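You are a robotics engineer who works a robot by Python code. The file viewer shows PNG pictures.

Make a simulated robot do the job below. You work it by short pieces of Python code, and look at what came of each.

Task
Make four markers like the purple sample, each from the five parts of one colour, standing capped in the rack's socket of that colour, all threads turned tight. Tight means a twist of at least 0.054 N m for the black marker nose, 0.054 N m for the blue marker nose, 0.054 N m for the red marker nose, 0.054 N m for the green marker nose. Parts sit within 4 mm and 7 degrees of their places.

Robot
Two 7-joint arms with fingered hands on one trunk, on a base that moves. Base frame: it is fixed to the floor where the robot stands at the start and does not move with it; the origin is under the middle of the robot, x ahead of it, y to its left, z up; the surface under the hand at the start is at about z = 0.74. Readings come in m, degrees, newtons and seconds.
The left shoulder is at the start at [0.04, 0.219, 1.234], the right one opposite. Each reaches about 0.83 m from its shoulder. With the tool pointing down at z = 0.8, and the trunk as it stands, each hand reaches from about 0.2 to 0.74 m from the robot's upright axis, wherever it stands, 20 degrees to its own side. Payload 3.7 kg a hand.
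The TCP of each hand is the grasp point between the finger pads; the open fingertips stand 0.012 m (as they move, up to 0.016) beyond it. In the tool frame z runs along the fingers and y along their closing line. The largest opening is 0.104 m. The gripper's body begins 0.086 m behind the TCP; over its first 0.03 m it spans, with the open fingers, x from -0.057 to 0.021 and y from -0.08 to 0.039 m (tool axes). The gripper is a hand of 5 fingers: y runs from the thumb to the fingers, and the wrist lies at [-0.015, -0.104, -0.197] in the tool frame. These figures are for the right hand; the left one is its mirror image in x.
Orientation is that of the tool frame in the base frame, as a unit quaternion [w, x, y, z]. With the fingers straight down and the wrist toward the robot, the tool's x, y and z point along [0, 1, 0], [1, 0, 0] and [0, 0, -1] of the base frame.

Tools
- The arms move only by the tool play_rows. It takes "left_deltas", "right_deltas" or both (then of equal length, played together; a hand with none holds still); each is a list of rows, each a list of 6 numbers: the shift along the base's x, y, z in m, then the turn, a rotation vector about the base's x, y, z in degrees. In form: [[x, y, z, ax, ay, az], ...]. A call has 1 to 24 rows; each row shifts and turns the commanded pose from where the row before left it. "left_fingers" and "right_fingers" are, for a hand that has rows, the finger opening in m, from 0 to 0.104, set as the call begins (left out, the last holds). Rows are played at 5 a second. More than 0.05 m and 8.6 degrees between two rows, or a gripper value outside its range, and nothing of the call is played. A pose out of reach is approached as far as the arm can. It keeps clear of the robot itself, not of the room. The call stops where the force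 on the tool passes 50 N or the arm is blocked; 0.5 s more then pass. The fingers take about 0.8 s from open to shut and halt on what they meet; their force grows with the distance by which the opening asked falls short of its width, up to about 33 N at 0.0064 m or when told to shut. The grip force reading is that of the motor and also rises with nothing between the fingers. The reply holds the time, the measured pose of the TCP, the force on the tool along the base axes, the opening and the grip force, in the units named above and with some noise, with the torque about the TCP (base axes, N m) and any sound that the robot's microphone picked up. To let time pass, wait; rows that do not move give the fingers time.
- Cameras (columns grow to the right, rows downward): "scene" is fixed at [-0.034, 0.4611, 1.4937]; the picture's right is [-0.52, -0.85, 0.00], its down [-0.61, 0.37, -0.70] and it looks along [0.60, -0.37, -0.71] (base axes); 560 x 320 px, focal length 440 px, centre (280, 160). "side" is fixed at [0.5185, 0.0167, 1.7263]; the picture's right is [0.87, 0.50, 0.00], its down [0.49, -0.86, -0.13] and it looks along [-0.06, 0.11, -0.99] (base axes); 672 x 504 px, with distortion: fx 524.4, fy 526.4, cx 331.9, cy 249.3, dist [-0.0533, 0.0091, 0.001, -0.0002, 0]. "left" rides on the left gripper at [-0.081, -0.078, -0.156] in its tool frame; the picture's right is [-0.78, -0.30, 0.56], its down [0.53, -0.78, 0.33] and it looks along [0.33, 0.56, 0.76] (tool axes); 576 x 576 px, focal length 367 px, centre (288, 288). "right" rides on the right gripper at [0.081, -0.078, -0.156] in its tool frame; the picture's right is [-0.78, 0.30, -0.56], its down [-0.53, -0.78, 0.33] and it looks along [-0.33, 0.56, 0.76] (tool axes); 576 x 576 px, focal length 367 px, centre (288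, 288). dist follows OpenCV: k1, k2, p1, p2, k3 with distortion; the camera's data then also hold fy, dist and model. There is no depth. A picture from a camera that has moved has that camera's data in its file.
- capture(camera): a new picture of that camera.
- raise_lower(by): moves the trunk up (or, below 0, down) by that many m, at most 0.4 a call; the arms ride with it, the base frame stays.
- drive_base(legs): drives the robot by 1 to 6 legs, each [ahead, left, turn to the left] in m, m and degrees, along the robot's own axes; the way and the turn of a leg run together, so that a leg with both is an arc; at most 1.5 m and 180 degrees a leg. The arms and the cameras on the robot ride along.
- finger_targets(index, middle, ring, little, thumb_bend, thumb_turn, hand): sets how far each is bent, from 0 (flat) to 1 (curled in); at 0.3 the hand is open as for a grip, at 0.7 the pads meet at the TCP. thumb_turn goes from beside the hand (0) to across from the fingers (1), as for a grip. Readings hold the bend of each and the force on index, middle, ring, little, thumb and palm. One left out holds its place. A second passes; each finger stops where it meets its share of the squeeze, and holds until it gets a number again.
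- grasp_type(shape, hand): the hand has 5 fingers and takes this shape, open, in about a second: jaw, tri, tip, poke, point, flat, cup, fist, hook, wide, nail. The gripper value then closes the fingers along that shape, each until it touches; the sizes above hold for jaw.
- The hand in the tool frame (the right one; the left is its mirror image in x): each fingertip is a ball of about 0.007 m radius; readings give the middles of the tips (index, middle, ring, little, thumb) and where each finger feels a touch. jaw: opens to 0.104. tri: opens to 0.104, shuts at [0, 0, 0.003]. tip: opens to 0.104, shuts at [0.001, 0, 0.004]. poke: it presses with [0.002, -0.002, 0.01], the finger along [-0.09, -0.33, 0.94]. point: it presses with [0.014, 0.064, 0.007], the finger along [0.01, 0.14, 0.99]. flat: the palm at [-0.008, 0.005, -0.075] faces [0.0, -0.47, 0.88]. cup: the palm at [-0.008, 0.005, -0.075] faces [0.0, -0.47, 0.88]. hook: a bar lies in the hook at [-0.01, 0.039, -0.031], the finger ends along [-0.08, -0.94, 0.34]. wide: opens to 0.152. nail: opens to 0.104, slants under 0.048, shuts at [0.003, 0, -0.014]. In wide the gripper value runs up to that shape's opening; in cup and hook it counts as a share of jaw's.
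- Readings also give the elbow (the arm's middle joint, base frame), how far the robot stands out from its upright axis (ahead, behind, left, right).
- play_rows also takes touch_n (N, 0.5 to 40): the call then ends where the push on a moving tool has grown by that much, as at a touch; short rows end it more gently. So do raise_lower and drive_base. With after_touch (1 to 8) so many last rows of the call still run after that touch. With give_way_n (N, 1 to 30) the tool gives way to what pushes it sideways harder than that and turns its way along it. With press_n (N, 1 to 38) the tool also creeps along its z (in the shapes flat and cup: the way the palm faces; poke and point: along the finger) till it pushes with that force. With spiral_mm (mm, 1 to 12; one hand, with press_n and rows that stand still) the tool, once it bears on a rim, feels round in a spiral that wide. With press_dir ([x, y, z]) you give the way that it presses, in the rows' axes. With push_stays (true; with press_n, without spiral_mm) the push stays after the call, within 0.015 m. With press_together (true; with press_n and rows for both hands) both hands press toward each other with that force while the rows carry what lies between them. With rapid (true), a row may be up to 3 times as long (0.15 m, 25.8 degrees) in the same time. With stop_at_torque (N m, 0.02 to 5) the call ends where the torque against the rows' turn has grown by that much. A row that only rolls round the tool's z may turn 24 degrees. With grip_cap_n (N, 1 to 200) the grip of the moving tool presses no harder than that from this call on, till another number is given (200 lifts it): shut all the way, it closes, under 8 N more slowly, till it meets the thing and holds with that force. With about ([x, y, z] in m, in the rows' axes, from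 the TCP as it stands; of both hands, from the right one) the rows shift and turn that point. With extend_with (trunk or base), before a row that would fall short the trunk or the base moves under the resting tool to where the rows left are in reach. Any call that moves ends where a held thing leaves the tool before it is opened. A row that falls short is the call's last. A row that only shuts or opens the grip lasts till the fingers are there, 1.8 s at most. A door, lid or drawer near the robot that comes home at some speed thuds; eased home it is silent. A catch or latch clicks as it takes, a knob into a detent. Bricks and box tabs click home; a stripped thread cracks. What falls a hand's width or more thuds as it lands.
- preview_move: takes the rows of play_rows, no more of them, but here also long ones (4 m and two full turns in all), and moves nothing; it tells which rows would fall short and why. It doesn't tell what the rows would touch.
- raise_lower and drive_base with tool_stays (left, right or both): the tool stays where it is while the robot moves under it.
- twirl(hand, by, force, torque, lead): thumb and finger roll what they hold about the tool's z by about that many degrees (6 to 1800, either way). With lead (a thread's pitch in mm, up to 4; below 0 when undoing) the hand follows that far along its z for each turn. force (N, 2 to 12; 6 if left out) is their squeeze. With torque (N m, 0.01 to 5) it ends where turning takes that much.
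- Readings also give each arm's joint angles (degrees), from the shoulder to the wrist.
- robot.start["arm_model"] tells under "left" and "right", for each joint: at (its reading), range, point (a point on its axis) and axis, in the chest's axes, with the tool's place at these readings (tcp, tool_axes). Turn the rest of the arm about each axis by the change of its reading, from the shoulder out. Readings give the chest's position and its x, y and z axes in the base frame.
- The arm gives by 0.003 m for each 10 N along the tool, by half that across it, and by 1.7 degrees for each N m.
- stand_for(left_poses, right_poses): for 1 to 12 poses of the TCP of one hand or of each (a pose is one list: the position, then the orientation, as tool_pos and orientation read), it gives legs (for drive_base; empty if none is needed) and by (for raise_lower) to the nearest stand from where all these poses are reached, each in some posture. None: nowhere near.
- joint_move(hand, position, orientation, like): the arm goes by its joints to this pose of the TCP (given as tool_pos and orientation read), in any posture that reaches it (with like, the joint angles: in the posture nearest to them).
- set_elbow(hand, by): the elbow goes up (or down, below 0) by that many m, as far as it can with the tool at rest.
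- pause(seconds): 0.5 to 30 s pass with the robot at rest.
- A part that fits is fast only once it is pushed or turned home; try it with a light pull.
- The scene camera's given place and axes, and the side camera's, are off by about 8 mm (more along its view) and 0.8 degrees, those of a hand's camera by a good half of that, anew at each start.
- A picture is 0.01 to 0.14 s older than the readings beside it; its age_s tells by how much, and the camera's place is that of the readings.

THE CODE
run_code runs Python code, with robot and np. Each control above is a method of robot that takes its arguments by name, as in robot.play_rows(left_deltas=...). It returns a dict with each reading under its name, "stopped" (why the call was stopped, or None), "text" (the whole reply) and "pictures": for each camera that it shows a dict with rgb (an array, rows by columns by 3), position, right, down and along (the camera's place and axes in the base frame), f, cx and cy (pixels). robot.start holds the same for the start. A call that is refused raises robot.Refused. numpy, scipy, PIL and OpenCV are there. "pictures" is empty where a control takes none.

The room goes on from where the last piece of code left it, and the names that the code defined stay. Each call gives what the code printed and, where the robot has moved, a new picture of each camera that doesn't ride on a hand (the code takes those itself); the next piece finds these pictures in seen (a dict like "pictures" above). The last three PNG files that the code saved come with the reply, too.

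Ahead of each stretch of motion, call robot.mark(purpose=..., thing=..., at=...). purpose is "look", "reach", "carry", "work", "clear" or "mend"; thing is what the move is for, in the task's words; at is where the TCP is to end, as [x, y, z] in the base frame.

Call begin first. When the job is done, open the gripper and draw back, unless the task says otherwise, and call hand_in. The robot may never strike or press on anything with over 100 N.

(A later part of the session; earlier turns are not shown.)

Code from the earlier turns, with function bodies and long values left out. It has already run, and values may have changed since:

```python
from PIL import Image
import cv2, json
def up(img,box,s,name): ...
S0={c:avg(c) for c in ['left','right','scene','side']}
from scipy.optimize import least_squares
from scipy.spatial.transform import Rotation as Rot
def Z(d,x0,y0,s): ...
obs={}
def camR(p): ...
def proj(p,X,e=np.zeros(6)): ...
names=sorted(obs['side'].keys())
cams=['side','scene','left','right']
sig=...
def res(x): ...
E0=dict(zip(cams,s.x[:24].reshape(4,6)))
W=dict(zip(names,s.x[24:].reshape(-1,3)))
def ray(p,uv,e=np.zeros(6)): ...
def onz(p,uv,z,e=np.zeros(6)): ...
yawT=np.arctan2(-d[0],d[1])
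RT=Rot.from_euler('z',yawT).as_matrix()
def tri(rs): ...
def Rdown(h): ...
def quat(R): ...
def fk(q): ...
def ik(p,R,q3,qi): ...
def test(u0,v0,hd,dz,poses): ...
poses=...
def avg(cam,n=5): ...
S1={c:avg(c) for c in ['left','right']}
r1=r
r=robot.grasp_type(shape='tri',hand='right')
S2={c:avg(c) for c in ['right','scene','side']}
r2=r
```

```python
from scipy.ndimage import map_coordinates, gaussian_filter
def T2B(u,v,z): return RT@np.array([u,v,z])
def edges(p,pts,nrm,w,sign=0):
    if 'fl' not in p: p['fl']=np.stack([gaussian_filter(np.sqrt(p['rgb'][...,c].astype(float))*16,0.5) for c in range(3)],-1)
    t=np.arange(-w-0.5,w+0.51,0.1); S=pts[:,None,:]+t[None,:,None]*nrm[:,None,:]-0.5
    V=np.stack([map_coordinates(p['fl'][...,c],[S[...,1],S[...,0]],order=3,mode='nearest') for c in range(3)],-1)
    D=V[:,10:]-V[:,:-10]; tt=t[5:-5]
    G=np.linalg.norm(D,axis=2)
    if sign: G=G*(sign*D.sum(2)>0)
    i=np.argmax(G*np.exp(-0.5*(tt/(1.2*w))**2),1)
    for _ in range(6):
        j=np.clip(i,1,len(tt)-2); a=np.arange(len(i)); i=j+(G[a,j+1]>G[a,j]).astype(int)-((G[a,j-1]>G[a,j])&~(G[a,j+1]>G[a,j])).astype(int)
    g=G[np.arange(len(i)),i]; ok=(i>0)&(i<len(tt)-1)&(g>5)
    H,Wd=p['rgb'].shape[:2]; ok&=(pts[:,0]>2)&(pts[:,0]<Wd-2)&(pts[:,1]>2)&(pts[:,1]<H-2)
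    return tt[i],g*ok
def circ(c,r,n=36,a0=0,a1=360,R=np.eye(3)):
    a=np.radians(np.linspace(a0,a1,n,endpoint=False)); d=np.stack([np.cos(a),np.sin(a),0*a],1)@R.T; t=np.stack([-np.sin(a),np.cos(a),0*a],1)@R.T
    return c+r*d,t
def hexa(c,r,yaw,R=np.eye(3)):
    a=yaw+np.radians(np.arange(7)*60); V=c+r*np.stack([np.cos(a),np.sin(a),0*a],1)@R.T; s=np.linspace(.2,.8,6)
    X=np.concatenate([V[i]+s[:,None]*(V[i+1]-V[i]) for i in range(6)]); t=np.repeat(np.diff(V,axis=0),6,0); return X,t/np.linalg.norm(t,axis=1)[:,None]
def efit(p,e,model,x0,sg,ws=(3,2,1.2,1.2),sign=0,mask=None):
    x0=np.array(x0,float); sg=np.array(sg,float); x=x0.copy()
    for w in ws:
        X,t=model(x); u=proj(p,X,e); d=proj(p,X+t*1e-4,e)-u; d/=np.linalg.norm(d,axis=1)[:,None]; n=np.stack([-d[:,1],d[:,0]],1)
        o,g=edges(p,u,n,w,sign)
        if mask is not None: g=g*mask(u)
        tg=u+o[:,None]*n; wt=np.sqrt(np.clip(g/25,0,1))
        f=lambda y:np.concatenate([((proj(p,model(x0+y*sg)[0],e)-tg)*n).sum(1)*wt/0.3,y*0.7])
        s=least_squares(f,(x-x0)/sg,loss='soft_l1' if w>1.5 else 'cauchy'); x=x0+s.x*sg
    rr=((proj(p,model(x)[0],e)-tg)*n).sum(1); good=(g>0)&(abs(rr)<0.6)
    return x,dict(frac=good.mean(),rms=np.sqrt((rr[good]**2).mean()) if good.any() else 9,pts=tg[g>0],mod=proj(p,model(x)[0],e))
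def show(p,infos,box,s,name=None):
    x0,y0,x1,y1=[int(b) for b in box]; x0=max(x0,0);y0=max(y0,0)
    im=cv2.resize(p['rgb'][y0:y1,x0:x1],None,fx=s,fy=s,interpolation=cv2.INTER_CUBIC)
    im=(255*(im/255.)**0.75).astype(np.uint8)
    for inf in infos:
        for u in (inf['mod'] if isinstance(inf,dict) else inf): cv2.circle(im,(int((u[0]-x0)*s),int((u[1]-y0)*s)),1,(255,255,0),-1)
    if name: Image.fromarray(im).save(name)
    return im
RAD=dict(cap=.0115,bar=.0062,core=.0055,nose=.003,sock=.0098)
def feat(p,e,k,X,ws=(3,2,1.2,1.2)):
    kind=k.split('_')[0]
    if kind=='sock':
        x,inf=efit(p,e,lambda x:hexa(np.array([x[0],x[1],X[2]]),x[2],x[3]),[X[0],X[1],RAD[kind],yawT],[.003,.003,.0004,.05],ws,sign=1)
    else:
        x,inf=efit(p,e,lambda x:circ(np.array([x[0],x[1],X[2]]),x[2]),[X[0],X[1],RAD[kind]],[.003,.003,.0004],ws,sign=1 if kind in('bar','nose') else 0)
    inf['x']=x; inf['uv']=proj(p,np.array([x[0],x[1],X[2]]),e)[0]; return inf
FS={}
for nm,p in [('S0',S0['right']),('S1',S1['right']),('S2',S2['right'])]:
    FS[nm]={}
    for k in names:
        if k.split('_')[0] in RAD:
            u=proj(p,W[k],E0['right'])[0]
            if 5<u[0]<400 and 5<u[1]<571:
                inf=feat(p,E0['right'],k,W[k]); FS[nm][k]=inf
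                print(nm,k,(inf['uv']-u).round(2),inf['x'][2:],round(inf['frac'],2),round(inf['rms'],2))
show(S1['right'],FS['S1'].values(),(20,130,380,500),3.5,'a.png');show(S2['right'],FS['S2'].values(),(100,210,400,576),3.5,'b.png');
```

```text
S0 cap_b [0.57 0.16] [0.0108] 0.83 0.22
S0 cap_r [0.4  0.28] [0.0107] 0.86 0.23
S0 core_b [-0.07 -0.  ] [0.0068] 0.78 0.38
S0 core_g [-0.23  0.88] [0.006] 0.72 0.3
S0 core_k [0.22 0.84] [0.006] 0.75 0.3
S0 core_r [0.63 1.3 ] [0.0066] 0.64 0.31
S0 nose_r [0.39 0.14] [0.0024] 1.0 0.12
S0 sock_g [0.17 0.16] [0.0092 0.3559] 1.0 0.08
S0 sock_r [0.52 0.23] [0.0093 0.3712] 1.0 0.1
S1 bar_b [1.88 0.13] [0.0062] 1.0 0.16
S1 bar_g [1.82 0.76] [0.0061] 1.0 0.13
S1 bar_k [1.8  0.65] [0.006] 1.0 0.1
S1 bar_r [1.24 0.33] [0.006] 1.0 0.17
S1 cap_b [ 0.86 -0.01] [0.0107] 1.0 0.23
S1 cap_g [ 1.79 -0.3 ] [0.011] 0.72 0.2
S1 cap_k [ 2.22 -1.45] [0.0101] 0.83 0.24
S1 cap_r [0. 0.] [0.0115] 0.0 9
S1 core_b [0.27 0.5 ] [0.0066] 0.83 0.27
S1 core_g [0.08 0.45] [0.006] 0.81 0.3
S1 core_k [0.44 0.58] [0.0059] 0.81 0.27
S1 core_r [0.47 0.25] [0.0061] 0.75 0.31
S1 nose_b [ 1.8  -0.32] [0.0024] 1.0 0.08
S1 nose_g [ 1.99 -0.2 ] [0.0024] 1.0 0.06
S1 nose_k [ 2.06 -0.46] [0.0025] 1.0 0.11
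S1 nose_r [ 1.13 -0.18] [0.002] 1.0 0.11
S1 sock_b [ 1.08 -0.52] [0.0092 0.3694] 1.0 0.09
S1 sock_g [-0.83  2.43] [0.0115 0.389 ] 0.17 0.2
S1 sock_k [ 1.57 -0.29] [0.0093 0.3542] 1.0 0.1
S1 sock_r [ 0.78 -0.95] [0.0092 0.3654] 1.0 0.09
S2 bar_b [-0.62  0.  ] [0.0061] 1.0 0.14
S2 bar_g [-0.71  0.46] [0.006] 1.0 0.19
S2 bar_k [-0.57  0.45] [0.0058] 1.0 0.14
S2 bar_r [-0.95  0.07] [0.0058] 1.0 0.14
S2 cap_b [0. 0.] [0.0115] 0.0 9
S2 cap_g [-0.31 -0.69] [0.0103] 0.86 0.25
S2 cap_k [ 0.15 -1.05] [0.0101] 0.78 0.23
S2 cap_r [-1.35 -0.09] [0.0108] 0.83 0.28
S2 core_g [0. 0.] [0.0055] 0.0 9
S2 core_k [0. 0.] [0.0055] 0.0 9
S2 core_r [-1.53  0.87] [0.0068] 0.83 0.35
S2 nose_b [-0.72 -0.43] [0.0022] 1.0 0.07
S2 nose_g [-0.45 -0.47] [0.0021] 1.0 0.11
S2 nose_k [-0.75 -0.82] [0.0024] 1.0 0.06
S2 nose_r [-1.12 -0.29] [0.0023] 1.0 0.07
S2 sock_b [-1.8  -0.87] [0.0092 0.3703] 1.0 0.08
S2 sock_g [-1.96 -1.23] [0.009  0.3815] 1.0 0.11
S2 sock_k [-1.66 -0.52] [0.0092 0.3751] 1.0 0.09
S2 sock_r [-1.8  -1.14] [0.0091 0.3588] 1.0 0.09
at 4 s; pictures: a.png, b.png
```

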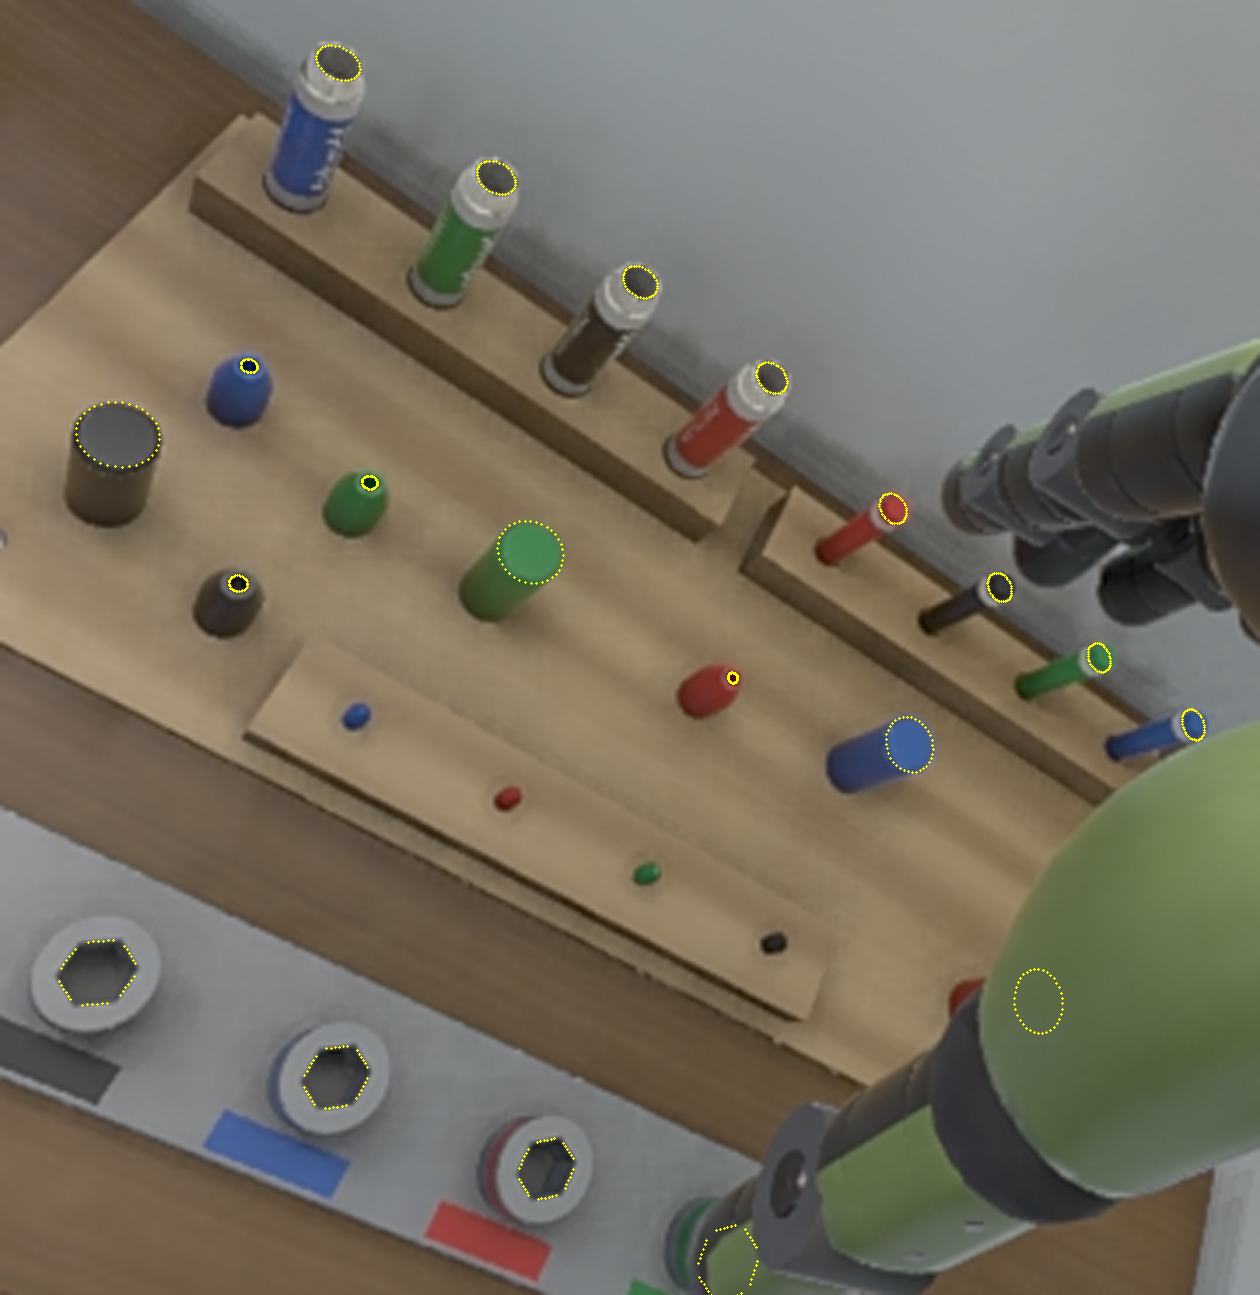

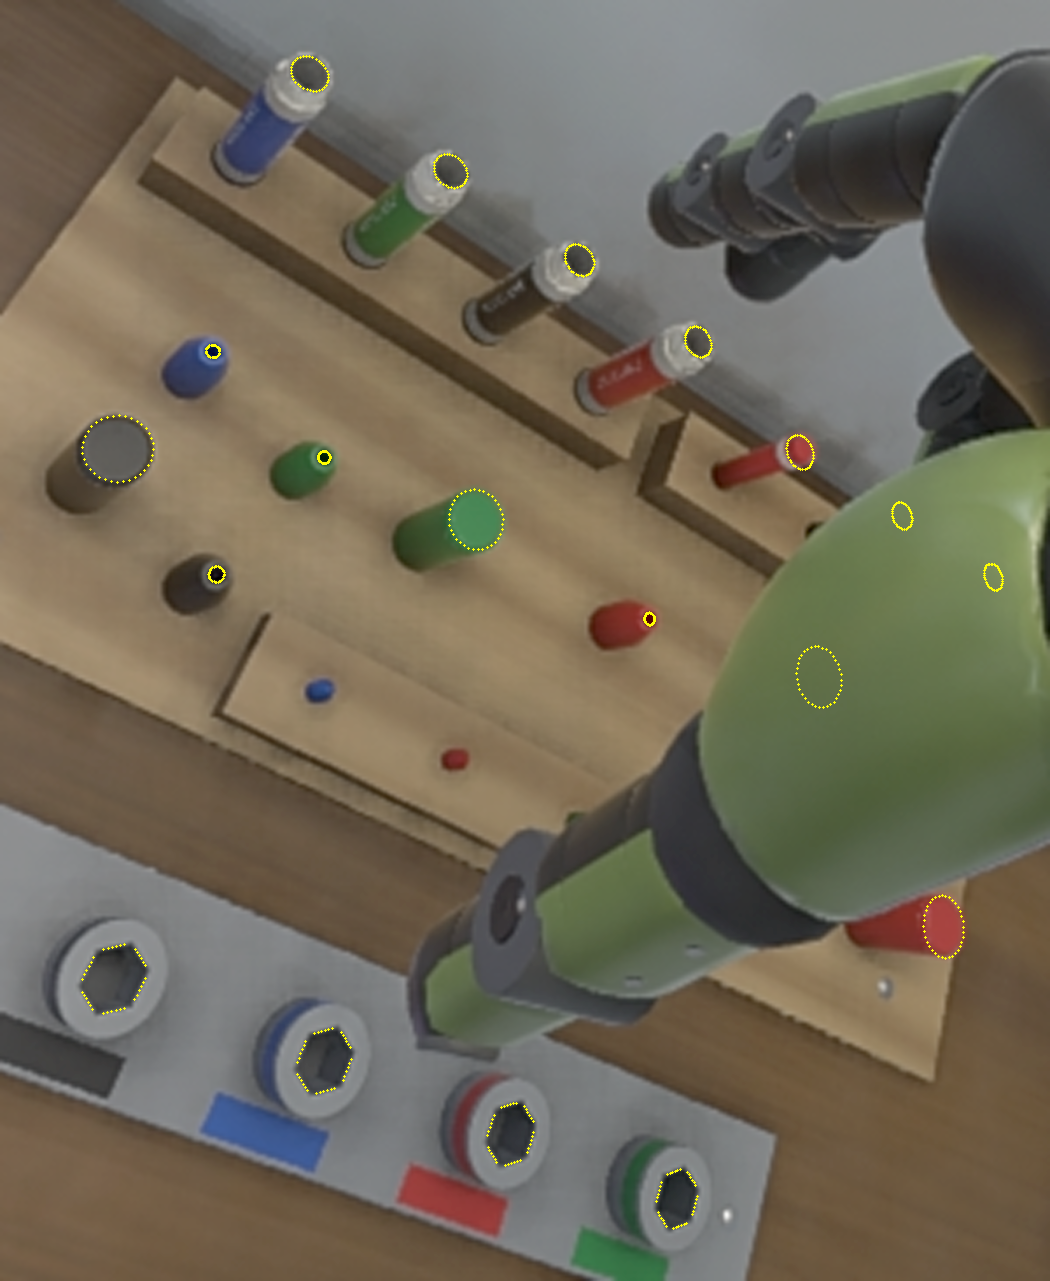

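```python
VIEWS=[]
def addview(p,cam,ob,sg=None,nm=''):
    VIEWS.append(dict(p=p,cam=cam,ob=dict(ob),sg=sg or {},nm=nm))
for c in ['side','scene','left']: addview(S0[c],c,obs[c],nm=c)
def goodobs(F):
    ob={};sg={}
    for k,inf in F.items():
        kind=k.split('_')[0]
        if kind in('core',): continue
        if inf['frac']>0.7: ob[k]=inf['uv']; sg[k]=0.12 if (inf['frac']>0.93 and kind!='cap') else 0.45
    return ob,sg
for nm,p in [('S0',S0['right']),('S1',S1['right']),('S2',S2['right'])]:
    ob,sg=goodobs(FS[nm])
    if nm=='S0': ob={**obs['right'],**ob}
    addview(p,'right',ob,sg,nm)
E=dict(E0)
def BA(vs=(0.0004,0.08),verbose=True,extra=None):
    global E,W,SD
    ns=sorted({k for v in VIEWS for k in v['ob']}); ix={k:i for i,k in enumerate(ns)}; nv=len(VIEWS)
    vsg=np.array([vs[0]]*3+[np.radians(vs[1])]*3)
    pre=[(v,[ix[k] for k in v['ob']],np.array(list(v['ob'].values())),np.array([v['sg'].get(k,0.35) for k in v['ob']])[:,None]) for v in VIEWS]
    def res(x):
        EE=x[:24].reshape(4,6); D=x[24:24+6*nv].reshape(nv,6); X=x[24+6*nv:].reshape(-1,3); r=[]
        for j,(v,ii,uv,sg) in enumerate(pre):
            r.append(((proj(v['p'],X[ii],EE[cams.index(v['cam'])]+D[j])-uv)/sg).ravel()); r.append(D[j]/vsg/v.get('loose',1))
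        for i,c in enumerate(cams): r.append(EE[i]/sig[c])
        for kind in ['sock','bar','nose','cap']:
            z=np.array([X[ix[kind+'_'+c],2] for c in 'kbrg']); r.append((z-z.mean())/0.0002)
        Sx=np.array([X[ix['sock_'+c]] for c in 'kbrg']); r.append((np.diff(Sx,2,axis=0)/0.0001).ravel()); r.append([(np.linalg.norm(Sx[0]-Sx[3])-0.21)/0.001])
        if extra: r.append(extra(EE,X,ix))
        return np.concatenate(r)
    x0=np.concatenate([np.concatenate([E[c] for c in cams])]+[v.get('d',np.zeros(6)) for v in VIEWS]+[W[k] for k in ns])
    s=least_squares(res,x0,x_scale=0.01,loss='soft_l1',f_scale=2)
    E=dict(zip(cams,s.x[:24].reshape(4,6))); W.update(zip(ns,s.x[24+6*nv:].reshape(-1,3)))
    sd=np.sqrt(np.diag(np.linalg.inv(s.jac.T@s.jac))); SD=dict(zip(ns,sd[24+6*nv:].reshape(-1,3)))
    for j,v in enumerate(VIEWS): v['d']=s.x[24+6*j:30+6*j]
    print('cost',round(s.cost,1),'dof',len(s.fun)-len(x0),'right mount',E['right'][:3]*1e3,np.degrees(E['right'][3:]),'sd',sd[18:21]*1e3,np.degrees(sd[21:24]))
    if verbose:
        for v,ii,uv,sg in pre: print(v['nm'],(v['d'][:3]*1e3).round(2),np.degrees(v['d'][3:]).round(3),'rms',np.sqrt(((proj(v['p'],np.array([W[k] for k in v['ob']]),E[v['cam']]+v['d'])-uv)**2).mean()).round(2))
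BA()
for k in names: print(k,RT.T@W[k],SD[k])
print(camR(S2['right']).T@Rot.from_quat(np.roll(r2['right_orientation'],-1)).as_matrix(), camR(S1['right']).T@Rot.from_quat(np.roll(r1['right_orientation'],-1)).as_matrix())
print(r2['right_orientation'],r2['right_tool_pos'])
```

```text
cost 36.7 dof 172 right mount [ 1.2187 -0.4313 -1.2115] [-0.2463  0.4125 -0.0177] sd [1.9269 1.9031 2.595 ] [0.1708 0.1527 0.145 ]
side [ 0.03 -0.02  0.02] [-0.005 -0.    -0.009] rms 0.17
scene [ 0.03  0.02 -0.02] [-0.004 -0.005 -0.01 ] rms 0.17
left [-0.05 -0.    0.05] [ 0.011 -0.007  0.022] rms 0.15
S0 [ 0.06 -0.01  0.24] [-0.028  0.073  0.061] rms 0.15
S1 [-0.27  0.01 -0.21] [-0.012 -0.113 -0.044] rms 0.17
S2 [ 0.23 -0.   -0.04] [ 0.024  0.053 -0.016] rms 0.16
bar_b [0.6865 0.1069 0.8441] [0.0026 0.0022 0.0031]
bar_g [0.6867 0.0519 0.8441] [0.0026 0.0022 0.0031]
bar_k [ 0.6869 -0.0029  0.844 ] [0.0026 0.0022 0.0031]
bar_r [ 0.687  -0.0576  0.844 ] [0.0027 0.0022 0.0031]
bc1 [0.5133 0.1405 0.7471] [0.0024 0.002  0.0035]
bc2 [ 0.514  -0.3267  0.7472] [0.0028 0.0024 0.0037]
cap_b [ 0.6205 -0.1822  0.795 ] [0.0028 0.0022 0.0032]
cap_g [ 0.6046 -0.0239  0.795 ] [0.0025 0.0021 0.0032]
cap_k [0.5663 0.0909 0.795 ] [0.0024 0.002  0.0032]
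cap_r [ 0.5582 -0.2721  0.795 ] [0.0027 0.0023 0.0032]
core_b [ 0.6874 -0.2918  0.8229] [0.0031 0.0025 0.0034]
core_g [ 0.688  -0.2374  0.8223] [0.003  0.0024 0.0034]
core_k [ 0.6871 -0.182   0.8231] [0.0029 0.0023 0.0033]
core_r [ 0.687  -0.1272  0.824 ] [0.0028 0.0022 0.0032]
nib_b [ 0.5375 -0.0078  0.7681] [0.0025 0.002  0.0034]
nib_g [ 0.5379 -0.1178  0.7669] [0.0025 0.0021 0.0034]
nib_k [ 0.5377 -0.1726  0.7672] [0.0026 0.0021 0.0034]
nib_r [ 0.538  -0.0632  0.7667] [0.0025 0.0021 0.0034]
nose_b [0.6159 0.0801 0.7784] [0.0025 0.0021 0.0032]
nose_g [0.6033 0.0299 0.7784] [0.0025 0.0021 0.0032]
nose_k [0.5519 0.0429 0.7784] [0.0024 0.002  0.0032]
nose_r [ 0.6128 -0.1119  0.7784] [0.0026 0.0021 0.0032]
rc1 [0.4128 0.196  0.7477] [0.0022 0.002  0.0036]
rc2 [0.4715 0.1958 0.7475] [0.0023 0.002  0.0035]
rc3 [ 0.4139 -0.2528  0.7458] [0.0025 0.0022 0.0037]
rc4 [ 0.4729 -0.2523  0.7468] [0.0026 0.0022 0.0036]
sample [0.4426 0.1612 0.8823] [0.0021 0.0019 0.0031]
sb1 [0.5376 0.1068 0.7476] [0.0024 0.002  0.0035]
sb2 [ 0.5377 -0.2915  0.7491] [0.0028 0.0023 0.0036]
sock_b [ 0.4426 -0.0583  0.7701] [0.0022 0.0019 0.0032]
sock_g [ 0.4428 -0.198   0.77  ] [0.0024 0.002  0.0032]
sock_k [0.4424 0.0116 0.7701] [0.0022 0.0018 0.0032]
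sock_r [ 0.4427 -0.1281  0.7701] [0.0023 0.0019 0.0032]
sr1 [0.4433 0.0868 0.7468] [0.0023 0.0019 0.0035]
sr2 [ 0.4434 -0.2382  0.7483] [0.0025 0.0021 0.0036]
[[-0.7756  0.2976 -0.5567]
 [-0.5351 -0.7778  0.3297]
 [-0.3348  0.5536  0.7625]] [[-0.777   0.2955 -0.5558]
 [-0.5339 -0.7771  0.3332]
 [-0.3335  0.5556  0.7616]]
[0.0, 0.56, 0.829, -0.001] [0.4677, 0.229, 1.0425]
at 4 s; pictures: none, as the robot has not moved
```

```python
def qR(q): return Rot.from_quat(np.roll(q,-1)).as_matrix()
CT=[(camR(p).T@qR(r['right_orientation']),qR(r['right_orientation']).T@(np.array(p['position'])-np.array(r['right_tool_pos']))) for p,r in [(S0['right'],robot.start),(S1['right'],r1),(S2['right'],r2)]]
for a,b in CT: print(b)
Rct=Rot.from_matrix(np.array([a for a,b in CT])).mean().as_matrix(); Ct=np.mean([b for a,b in CT],0)
def toolpose(p):
    R=camR(p)@Rct; return np.array(p['position'])-R@Ct,R
def ball(p,e,X,r,n=40):
    C,_=ray(p,(288,288),e); d=X-C; d/=np.linalg.norm(d); a=np.cross(d,[0,0,1.]);a/=np.linalg.norm(a);b=np.cross(d,a); t=np.linspace(0,2*np.pi,n)
    return proj(p,X+r*(np.cos(t)[:,None]*a+np.sin(t)[:,None]*b),e)
p=S2['right'];t,R=toolpose(p)
bs=[ball(p,E['right'],t+R@np.array(f),0.007) for f in r2['right_fingertips']]
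im1=show(p,bs,(270,220,390,340),6); im2=show(p,bs,(200,430,320,550),6)
Image.fromarray(np.hstack([im1,im2])).save('a.png')
def rings(p,e,xy,prof): return [proj(p,circ(np.array([xy[0],xy[1],z]),r,48)[0],e) for r,z in prof]
p=S0['left'];e=E['left']+VIEWS[2]['d']
L=[]
for c in 'bgkr': L+=rings(p,e,W['bar_'+c],[(.0075,.844),(.0098,.834),(.0098,.767)])
for c in 'bgk': L+=rings(p,e,W['nose_'+c],[(.0042,.7784),(.0098,.747)])
for c in 'gk': L+=rings(p,e,W['cap_'+c],[(.0115,.795),(.0115,.747)])
L+=rings(p,e,W['core_r'],[(.0055,.824),(.0055,.767)])
show(p,L,(430,10,576,200),7,'b.png');show(p,L,(430,190,576,320),8,'c.png');
```

```text
[ 0.0811 -0.0773 -0.1552]
[ 0.0822 -0.0759 -0.1557]
[ 0.0817 -0.0764 -0.1551]
at 4 s; pictures: a.png, b.png, c.png
```

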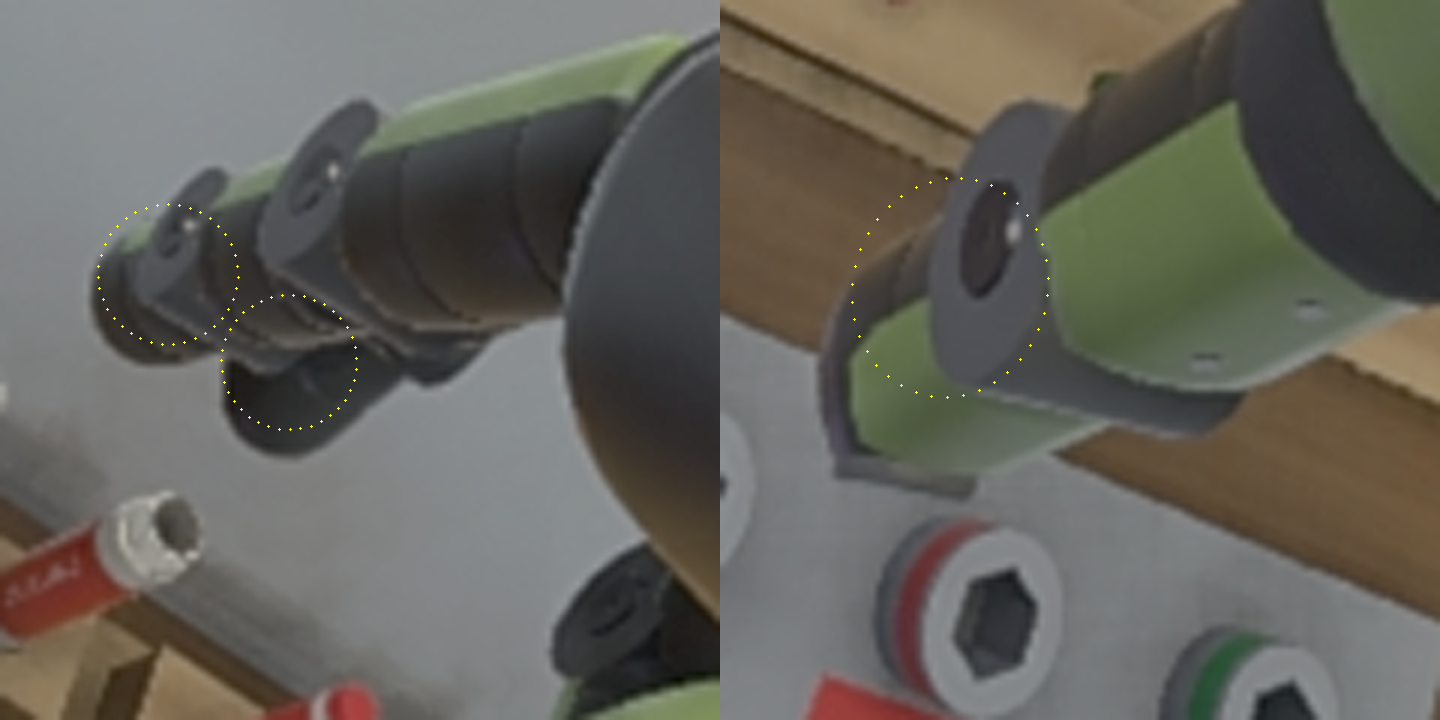

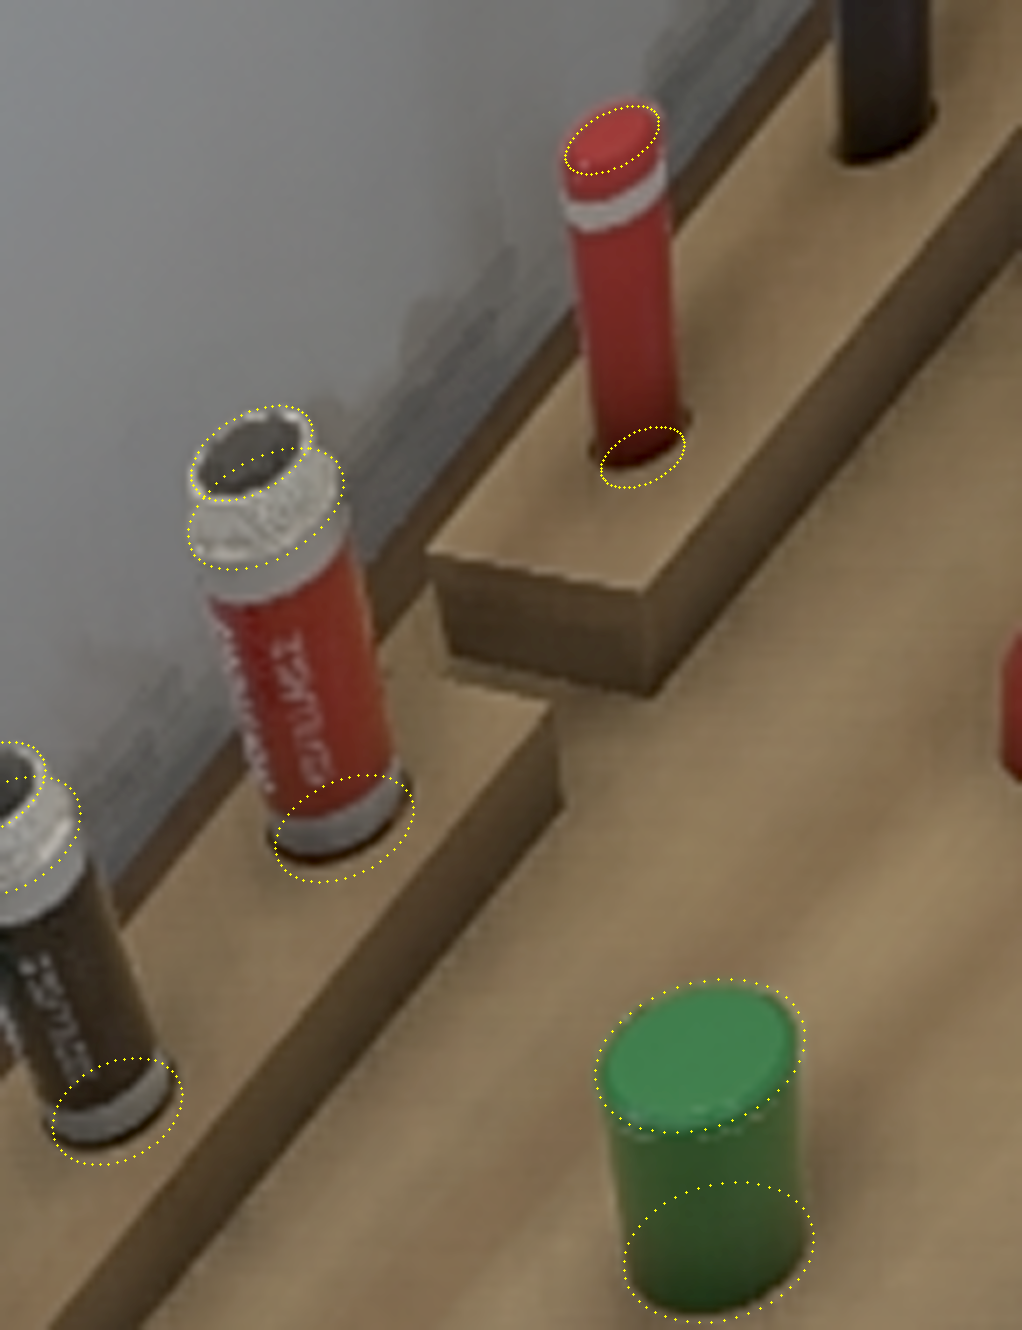

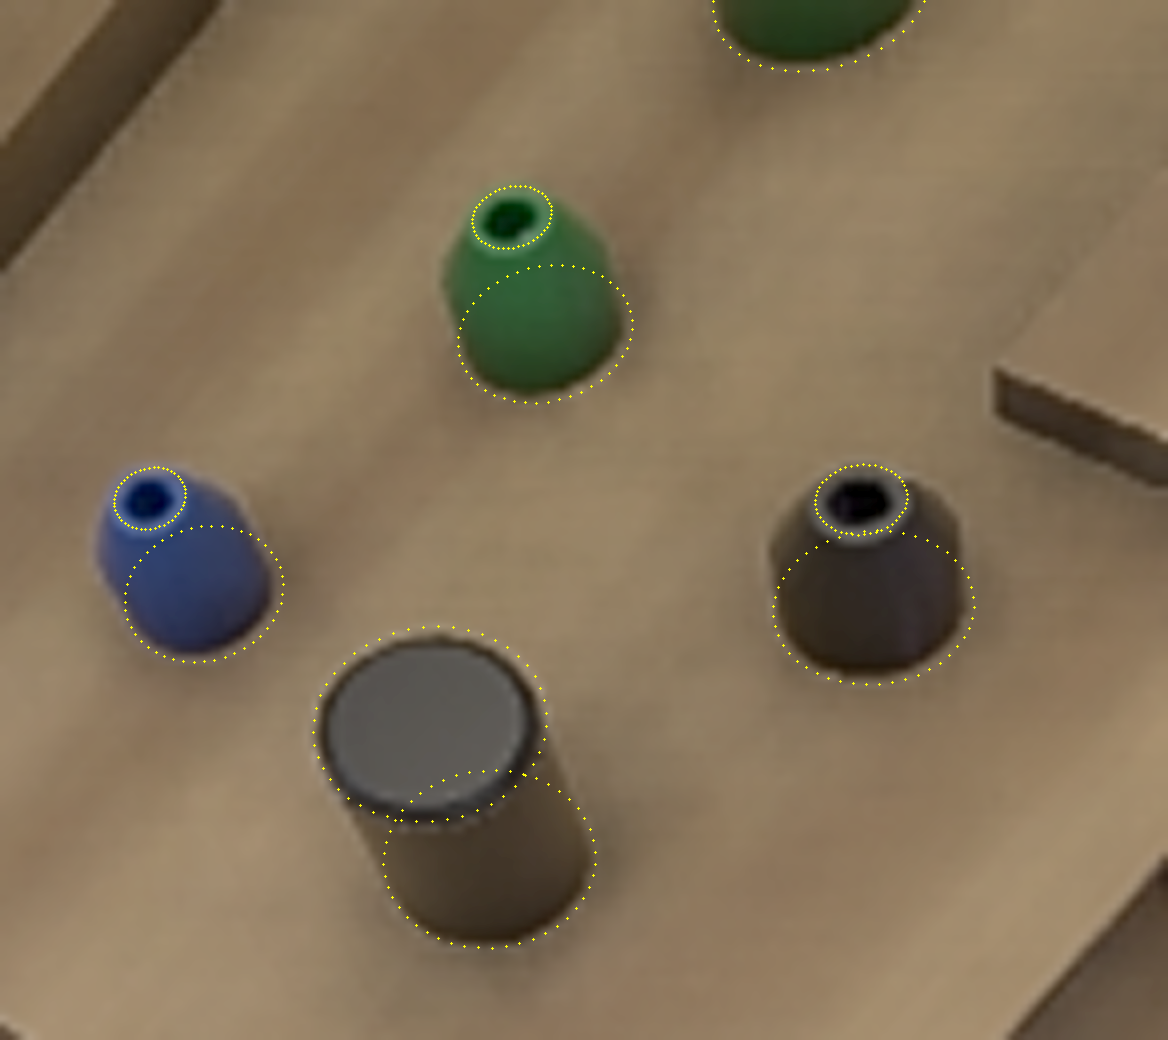

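```python
YT=np.degrees(yawT)
def RdT(a): return Rdown(a+YT)
def B2T(X): return RT.T@np.asarray(X)
ST={'r':r2}
def rep(r,tag=''):
    ST['r']=r; R=qR(r['right_orientation']); Rt=RT.T@R
    print(tag,'t',r['clock'],'stop',r['stopped'],'| T',B2T(r['right_tool_pos']),'hd %.1f'%np.degrees(np.arctan2(Rt[1,1],Rt[0,1])),'tilt',np.degrees(Rt[:2,2]).round(2),
      '| F',B2T(r['right_contact_force']).round(1),'M',B2T(r['right_wrist_torque']).round(2),'| w',r['right_gripper_width'],'g',r['right_gripper_force'],r['right_finger forces'],'| elb',B2T(r['right_elbow']).round(3))
    known=set(r2.keys())
    for k in r:
        if k not in known: print('   ',k,':',r[k])
    for l in r['text'].split('\n'):
        if l.split(':')[0] not in r: print('   >',l)
    return r
def cur():
    p=robot.capture(camera='right')['pictures']['right']; return toolpose(p)
def pathrows(P0,R0,wps,R1,step=0.035,rad=0.03,rs=(0,1),nmin=3,astep=7.):
    pts=[np.array(P0)]+[np.array(w) for w in wps]; C=[pts[0]]
    for i in range(1,len(pts)-1):
        a,b,c=pts[i-1:i+2]; la,lc=np.linalg.norm(b-a),np.linalg.norm(c-b)
        A=b+(a-b)/la*min(rad,la/2);Cc=b+(c-b)/lc*min(rad,lc/2)
        for s in np.linspace(0,1,12): C.append((1-s)**2*A+2*s*(1-s)*b+s*s*Cc)
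    C.append(pts[-1]);C=np.array(C);L=np.concatenate([[0],np.cumsum(np.linalg.norm(np.diff(C,axis=0),axis=1))])+np.arange(len(C))*1e-9
    rv=Rot.from_matrix(R1@R0.T).as_rotvec(); ang=np.degrees(np.linalg.norm(rv))
    n=int(min(24,max(nmin,np.ceil(L[-1]/step*1.3),np.ceil(ang/astep*1.35/(rs[1]-rs[0])))))
    t=np.linspace(0,1,n+1); s=0.45*t+0.55*(3*t*t-2*t**3)
    X=np.stack([np.interp(s*L[-1],L,C[:,k]) for k in range(3)],1); f=np.clip((s-rs[0])/(rs[1]-rs[0]),0,1)
    return np.hstack([np.diff(X,axis=0),np.diff(f)[:,None]*np.degrees(rv)]).tolist()
def go(wpsT,R1=None,fingers=None,step=0.035,rad=0.03,rs=(0,1),nmin=3,still=0,frm=None,tag='',**kw):
    P0,R0=frm or cur()
    if R1 is None: R1=R0
    elif np.isscalar(R1): R1=RdT(R1)
    rows=pathrows(P0,R0,[RT@np.array(w,float) for w in wpsT],R1,step,rad,rs,nmin)+[[0]*6]*still
    if fingers is not None: kw['right_fingers']=float(fingers)
    return rep(robot.play_rows(right_deltas=rows,**kw),tag)
def mark(purpose,thing,atT): robot.mark(purpose=purpose,thing=thing,at=[round(float(x),4) for x in RT@np.array(atT,float)])
def look(n=3):
    p=avg('right',n); r=ST['r']; R=qR(r['right_orientation'])
    CT.append((camR(p).T@R,R.T@(np.array(p['position'])-np.array(r['right_tool_pos'])))); return p
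tg=B2T(W['bar_r']); tgt=[0.668,tg[1],0.885]
mark('reach','red marker barrel',tgt)
r=go([[0.64,tg[1]+0.015,0.94],tgt],0,fingers=0.036,rad=0.06)
print(r['right_fingertips'],r['right_bend'],r['right_joint angles'])
S3={c:avg(c) for c in ['scene','side']};S3['right']=look();r3=r;print(CT[-1][1])
up(S3['right']['rgb'],(0,0,576,576),2,'a.png')
up(S3['scene']['rgb'],(170,20,310,170),7,'b.png')
up(S3['side']['rgb'],(370,210,510,340),7,'c.png')
```

```text
t 7.2 stop None | T [ 0.6673 -0.0586  0.886 ] hd 0.3 tilt [0.03 0.16] | F [-0.2 -0.9 -0.9] M [ 0.01 -0.03  0.01] | w 0.0353 g 0.2 [0.1, 0.0, 0.0, 0.0, 0.0, 0.0] | elb [ 0.3   -0.202  1.024]
    right joints allow a turn about the tool's z of : [90.0, -80.0]
[[0.0091, 0.0253, 0.0039], [-0.0088, 0.0248, 0.0042], [-0.0248, -0.0068, -0.0554], [-0.0361, -0.0074, -0.0624], [-0.0004, -0.026, 0.0026]] [0.56, 0.56, 0.95, 0.96, 0.57, 1.0] [43.6, 19.3, -34.7, 76.2, 20.4, -71.7, 28.4]
[ 0.0827 -0.0775 -0.1562]
at 7 s; pictures: scene, side, a.png, b.png, c.png
```

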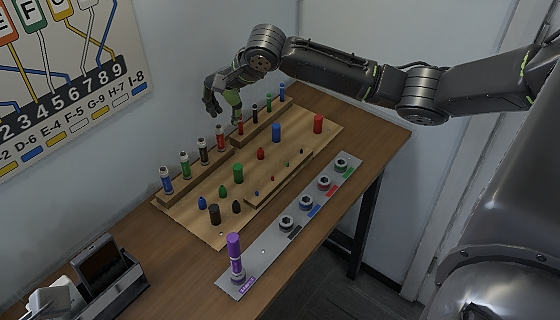

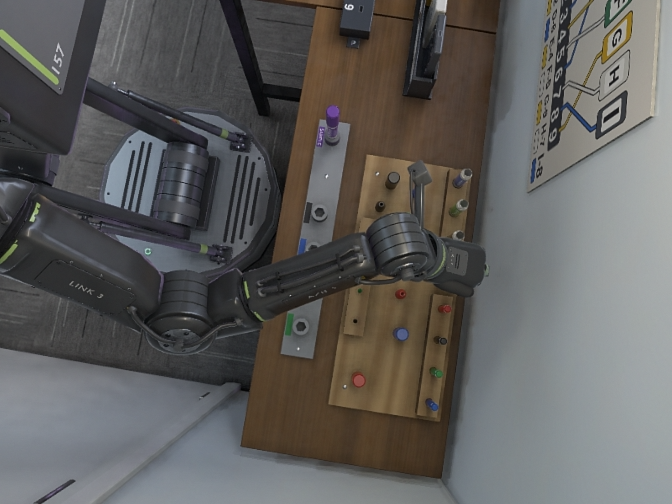

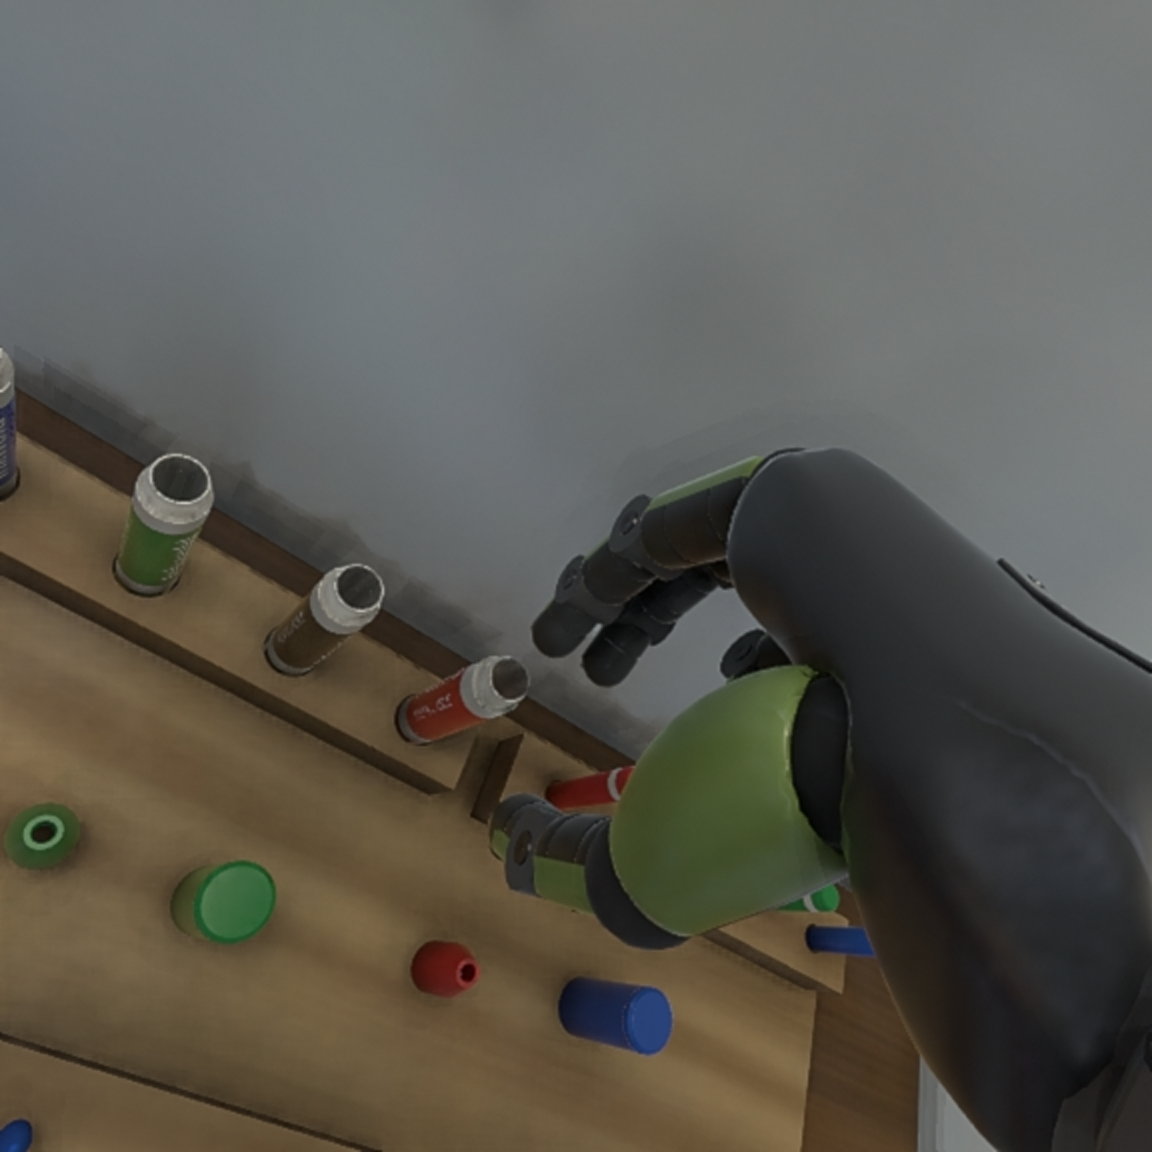

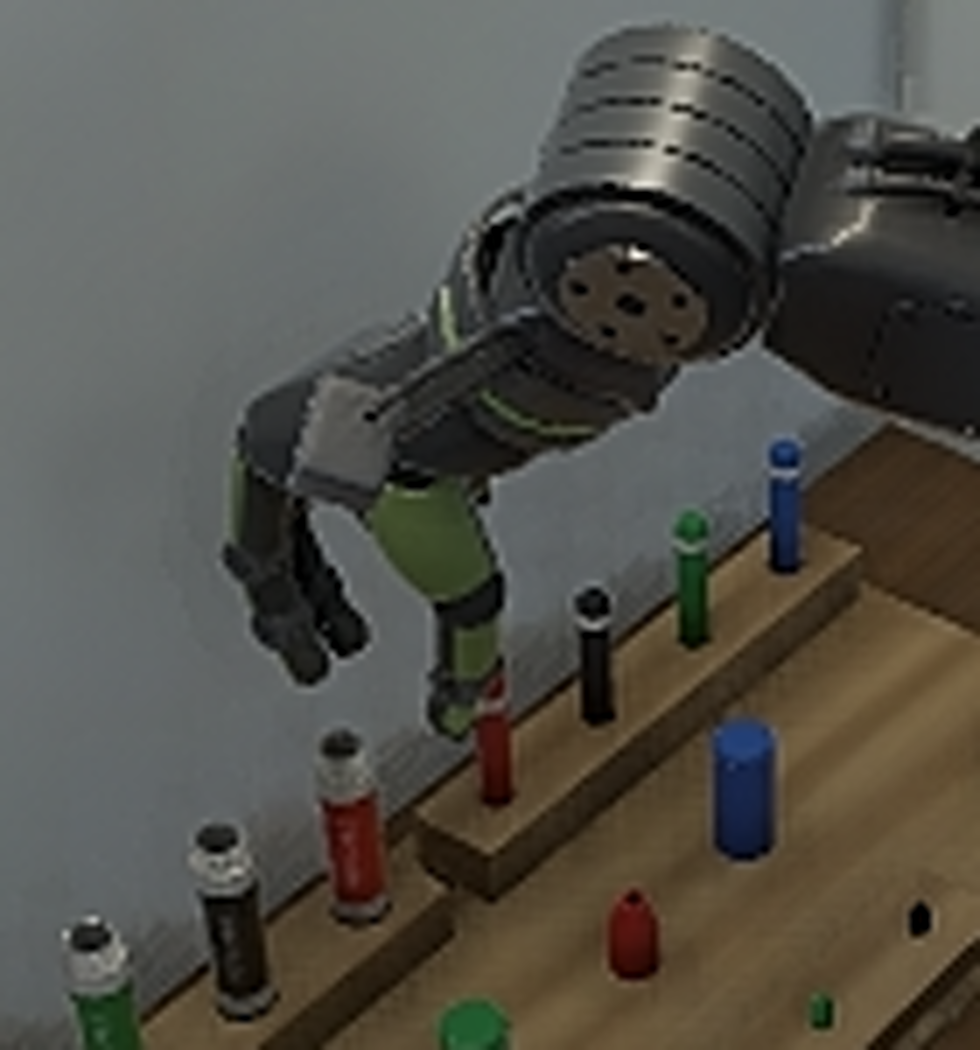

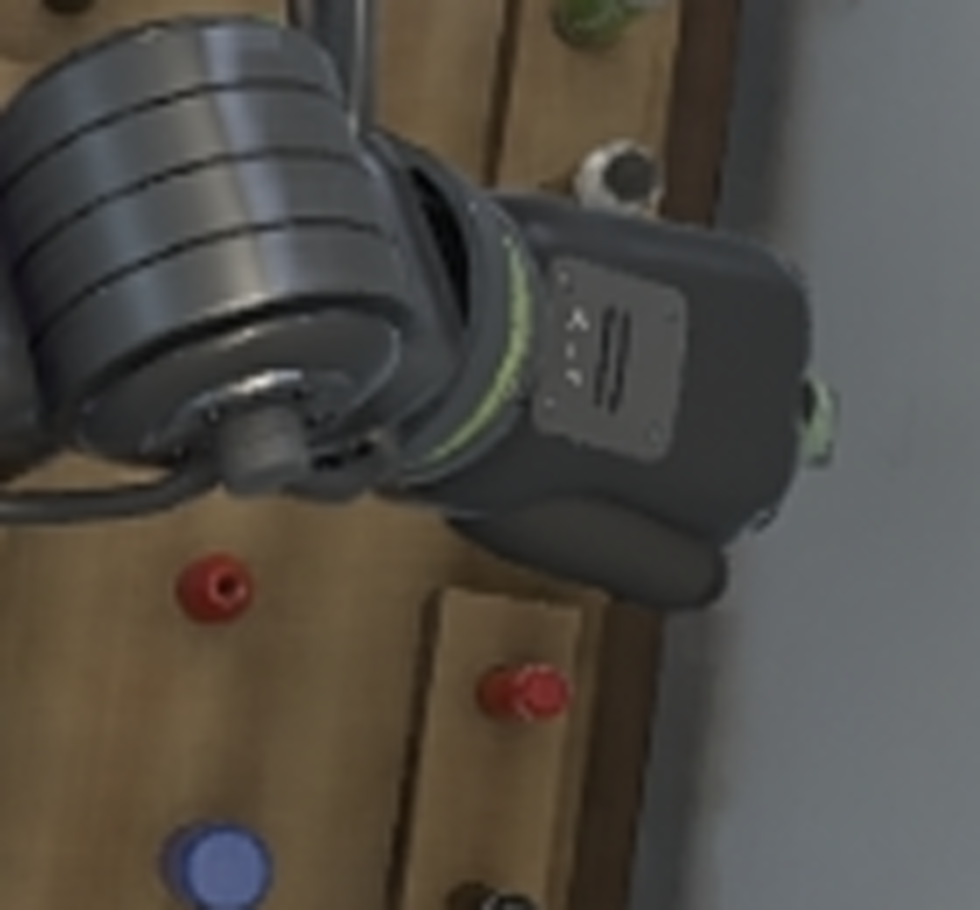

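```python
def addright(p,keys,nm,minfrac=0.7):
    F={}
    for k in keys:
        u=proj(p,W[k],E['right'])[0]
        if 5<u[0]<571 and 5<u[1]<571:
            inf=feat(p,E['right'],k,W[k]); 
            print(k,(inf['uv']-u).round(2),inf['x'][2:],round(inf['frac'],2),round(inf['rms'],2))
            if inf['frac']>minfrac: F[k]=inf
    ob,sg=goodobs(F); addview(p,'right',ob,sg,nm); return F
F=addright(S3['right'],['bar_g','bar_k','bar_r','nose_g','nose_r','cap_g','cap_b'],'S3')
BA()
for z in (0.91,0.93,0.95): print('knuckle',B2T(onz(S3['side'],(489.7,270),z,E['side'])))
X,e=tri([ray(S0['side'],(528.3,191.8),E['side']),ray(S1['right'],(819-576,65),E['right']),ray(S2['right'],(318.5,165),E['right']),ray(S0['left'],(282,40),E['left'])]);print('poster',B2T(X),e)
X,e=tri([ray(S0['side'],(442,479),E['side']),ray(S0['right'],(851-576,223),E['right']),ray(S0['scene'],(297.6,80.4),E['scene'])]);print('table corner',B2T(X),e)
t,R=toolpose(S3['right']); print(B2T(t))
for nm,a,b in [('index',(556/2,633/2),(170+307/7,20+664/7)),('middle',(606/2,663/2),(170+348/7,20+636/7))]:
    X,e=tri([ray(S3['right'],a,E['right']),ray(S3['scene'],b,E['scene'])]); print(nm,R.T@(X-t),e)
    C,d=ray(S3['right'],a,E['right']);C=R.T@(C-t);d=R.T@d; print([C+d*(z-C[2])/d[2] for z in (0.004,0.006,0.008)])
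bs=[ball(S3['right'],E['right'],t+R@np.array(f),0.007) for f in r3['right_fingertips']]
show(S3['right'],bs,(220,280,380,460),7,'a.png')
bs=[ball(S3['scene'],E['scene'],t+R@np.array(f),0.007,16) for f in r3['right_fingertips']]
show(S3['scene'],bs,(195,80,255,135),18,'b.png');
for k in ['bar_r','sock_r']: print(k,B2T(W[k]),SD[k])
```

```text
bar_g [ 0.19 -1.68] [0.0065] 1.0 0.11
bar_k [ 0.25 -1.29] [0.0065] 1.0 0.12
bar_r [ 0.37 -1.28] [0.0065] 1.0 0.12
nose_g [ 0.47 -1.61] [0.0029] 1.0 0.1
nose_r [-0.07 -1.58] [0.0027] 1.0 0.14
cap_g [ 0.57 -1.61] [0.011] 1.0 0.14
cap_b [ 0.08 -1.69] [0.0108] 0.86 0.14
cost 38.9 dof 186 right mount [ 0.9175 -0.4384 -1.4636] [-0.1883  0.4717 -0.0165] sd [1.8633 1.8158 2.4927] [0.123  0.1124 0.1244]
side [ 0.02 -0.02  0.02] [-0.006  0.001 -0.01 ] rms 0.18
scene [ 0.03  0.02 -0.02] [-0.003 -0.006 -0.009] rms 0.18
left [-0.06 -0.    0.05] [ 0.013 -0.01   0.021] rms 0.16
S0 [ 0.06 -0.06  0.23] [-0.013  0.064  0.075] rms 0.15
S1 [-0.28 -0.01 -0.2 ] [ 0.008 -0.113 -0.036] rms 0.17
S2 [ 0.26 -0.04 -0.06] [ 0.047  0.042 -0.003] rms 0.16
S3 [-0.02  0.11  0.02] [-0.055  0.019 -0.031] rms 0.06
knuckle [ 0.726  -0.0617  0.91  ]
knuckle [ 0.7203 -0.0643  0.93  ]
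knuckle [ 0.7145 -0.0669  0.95  ]
poster [0.746  0.0475 0.983 ] [np.float64(0.0024552605820633536), np.float64(0.00152379304925963), np.float64(0.0018189816262085719), np.float64(0.0004384755238618811)]
table corner [ 0.7369 -0.4275  0.7392] [np.float64(0.0011777076317554013), np.float64(0.0009443530905301262), np.float64(0.0018701041985303242)]
[ 0.6666 -0.0579  0.8871]
index [0.0086 0.0217 0.0044] [np.float64(0.0001602354763436723), np.float64(0.00016023547634361345)]
[array([0.0087, 0.0213, 0.004 ]), array([0.0078, 0.0225, 0.006 ]), array([0.0069, 0.0237, 0.008 ])]
middle [-0.0111  0.0236  0.0071] [np.float64(0.0002719081372846247), np.float64(0.00027190813728445823)]
[array([-0.0092,  0.022 ,  0.004 ]), array([-0.0103,  0.0232,  0.006 ]), array([-0.0115,  0.0244,  0.008 ])]
bar_r [ 0.6876 -0.0574  0.8443] [0.0021 0.0019 0.0028]
sock_r [ 0.4433 -0.128   0.7698] [0.002  0.0018 0.0028]
at 7 s; pictures: a.png, b.png
```

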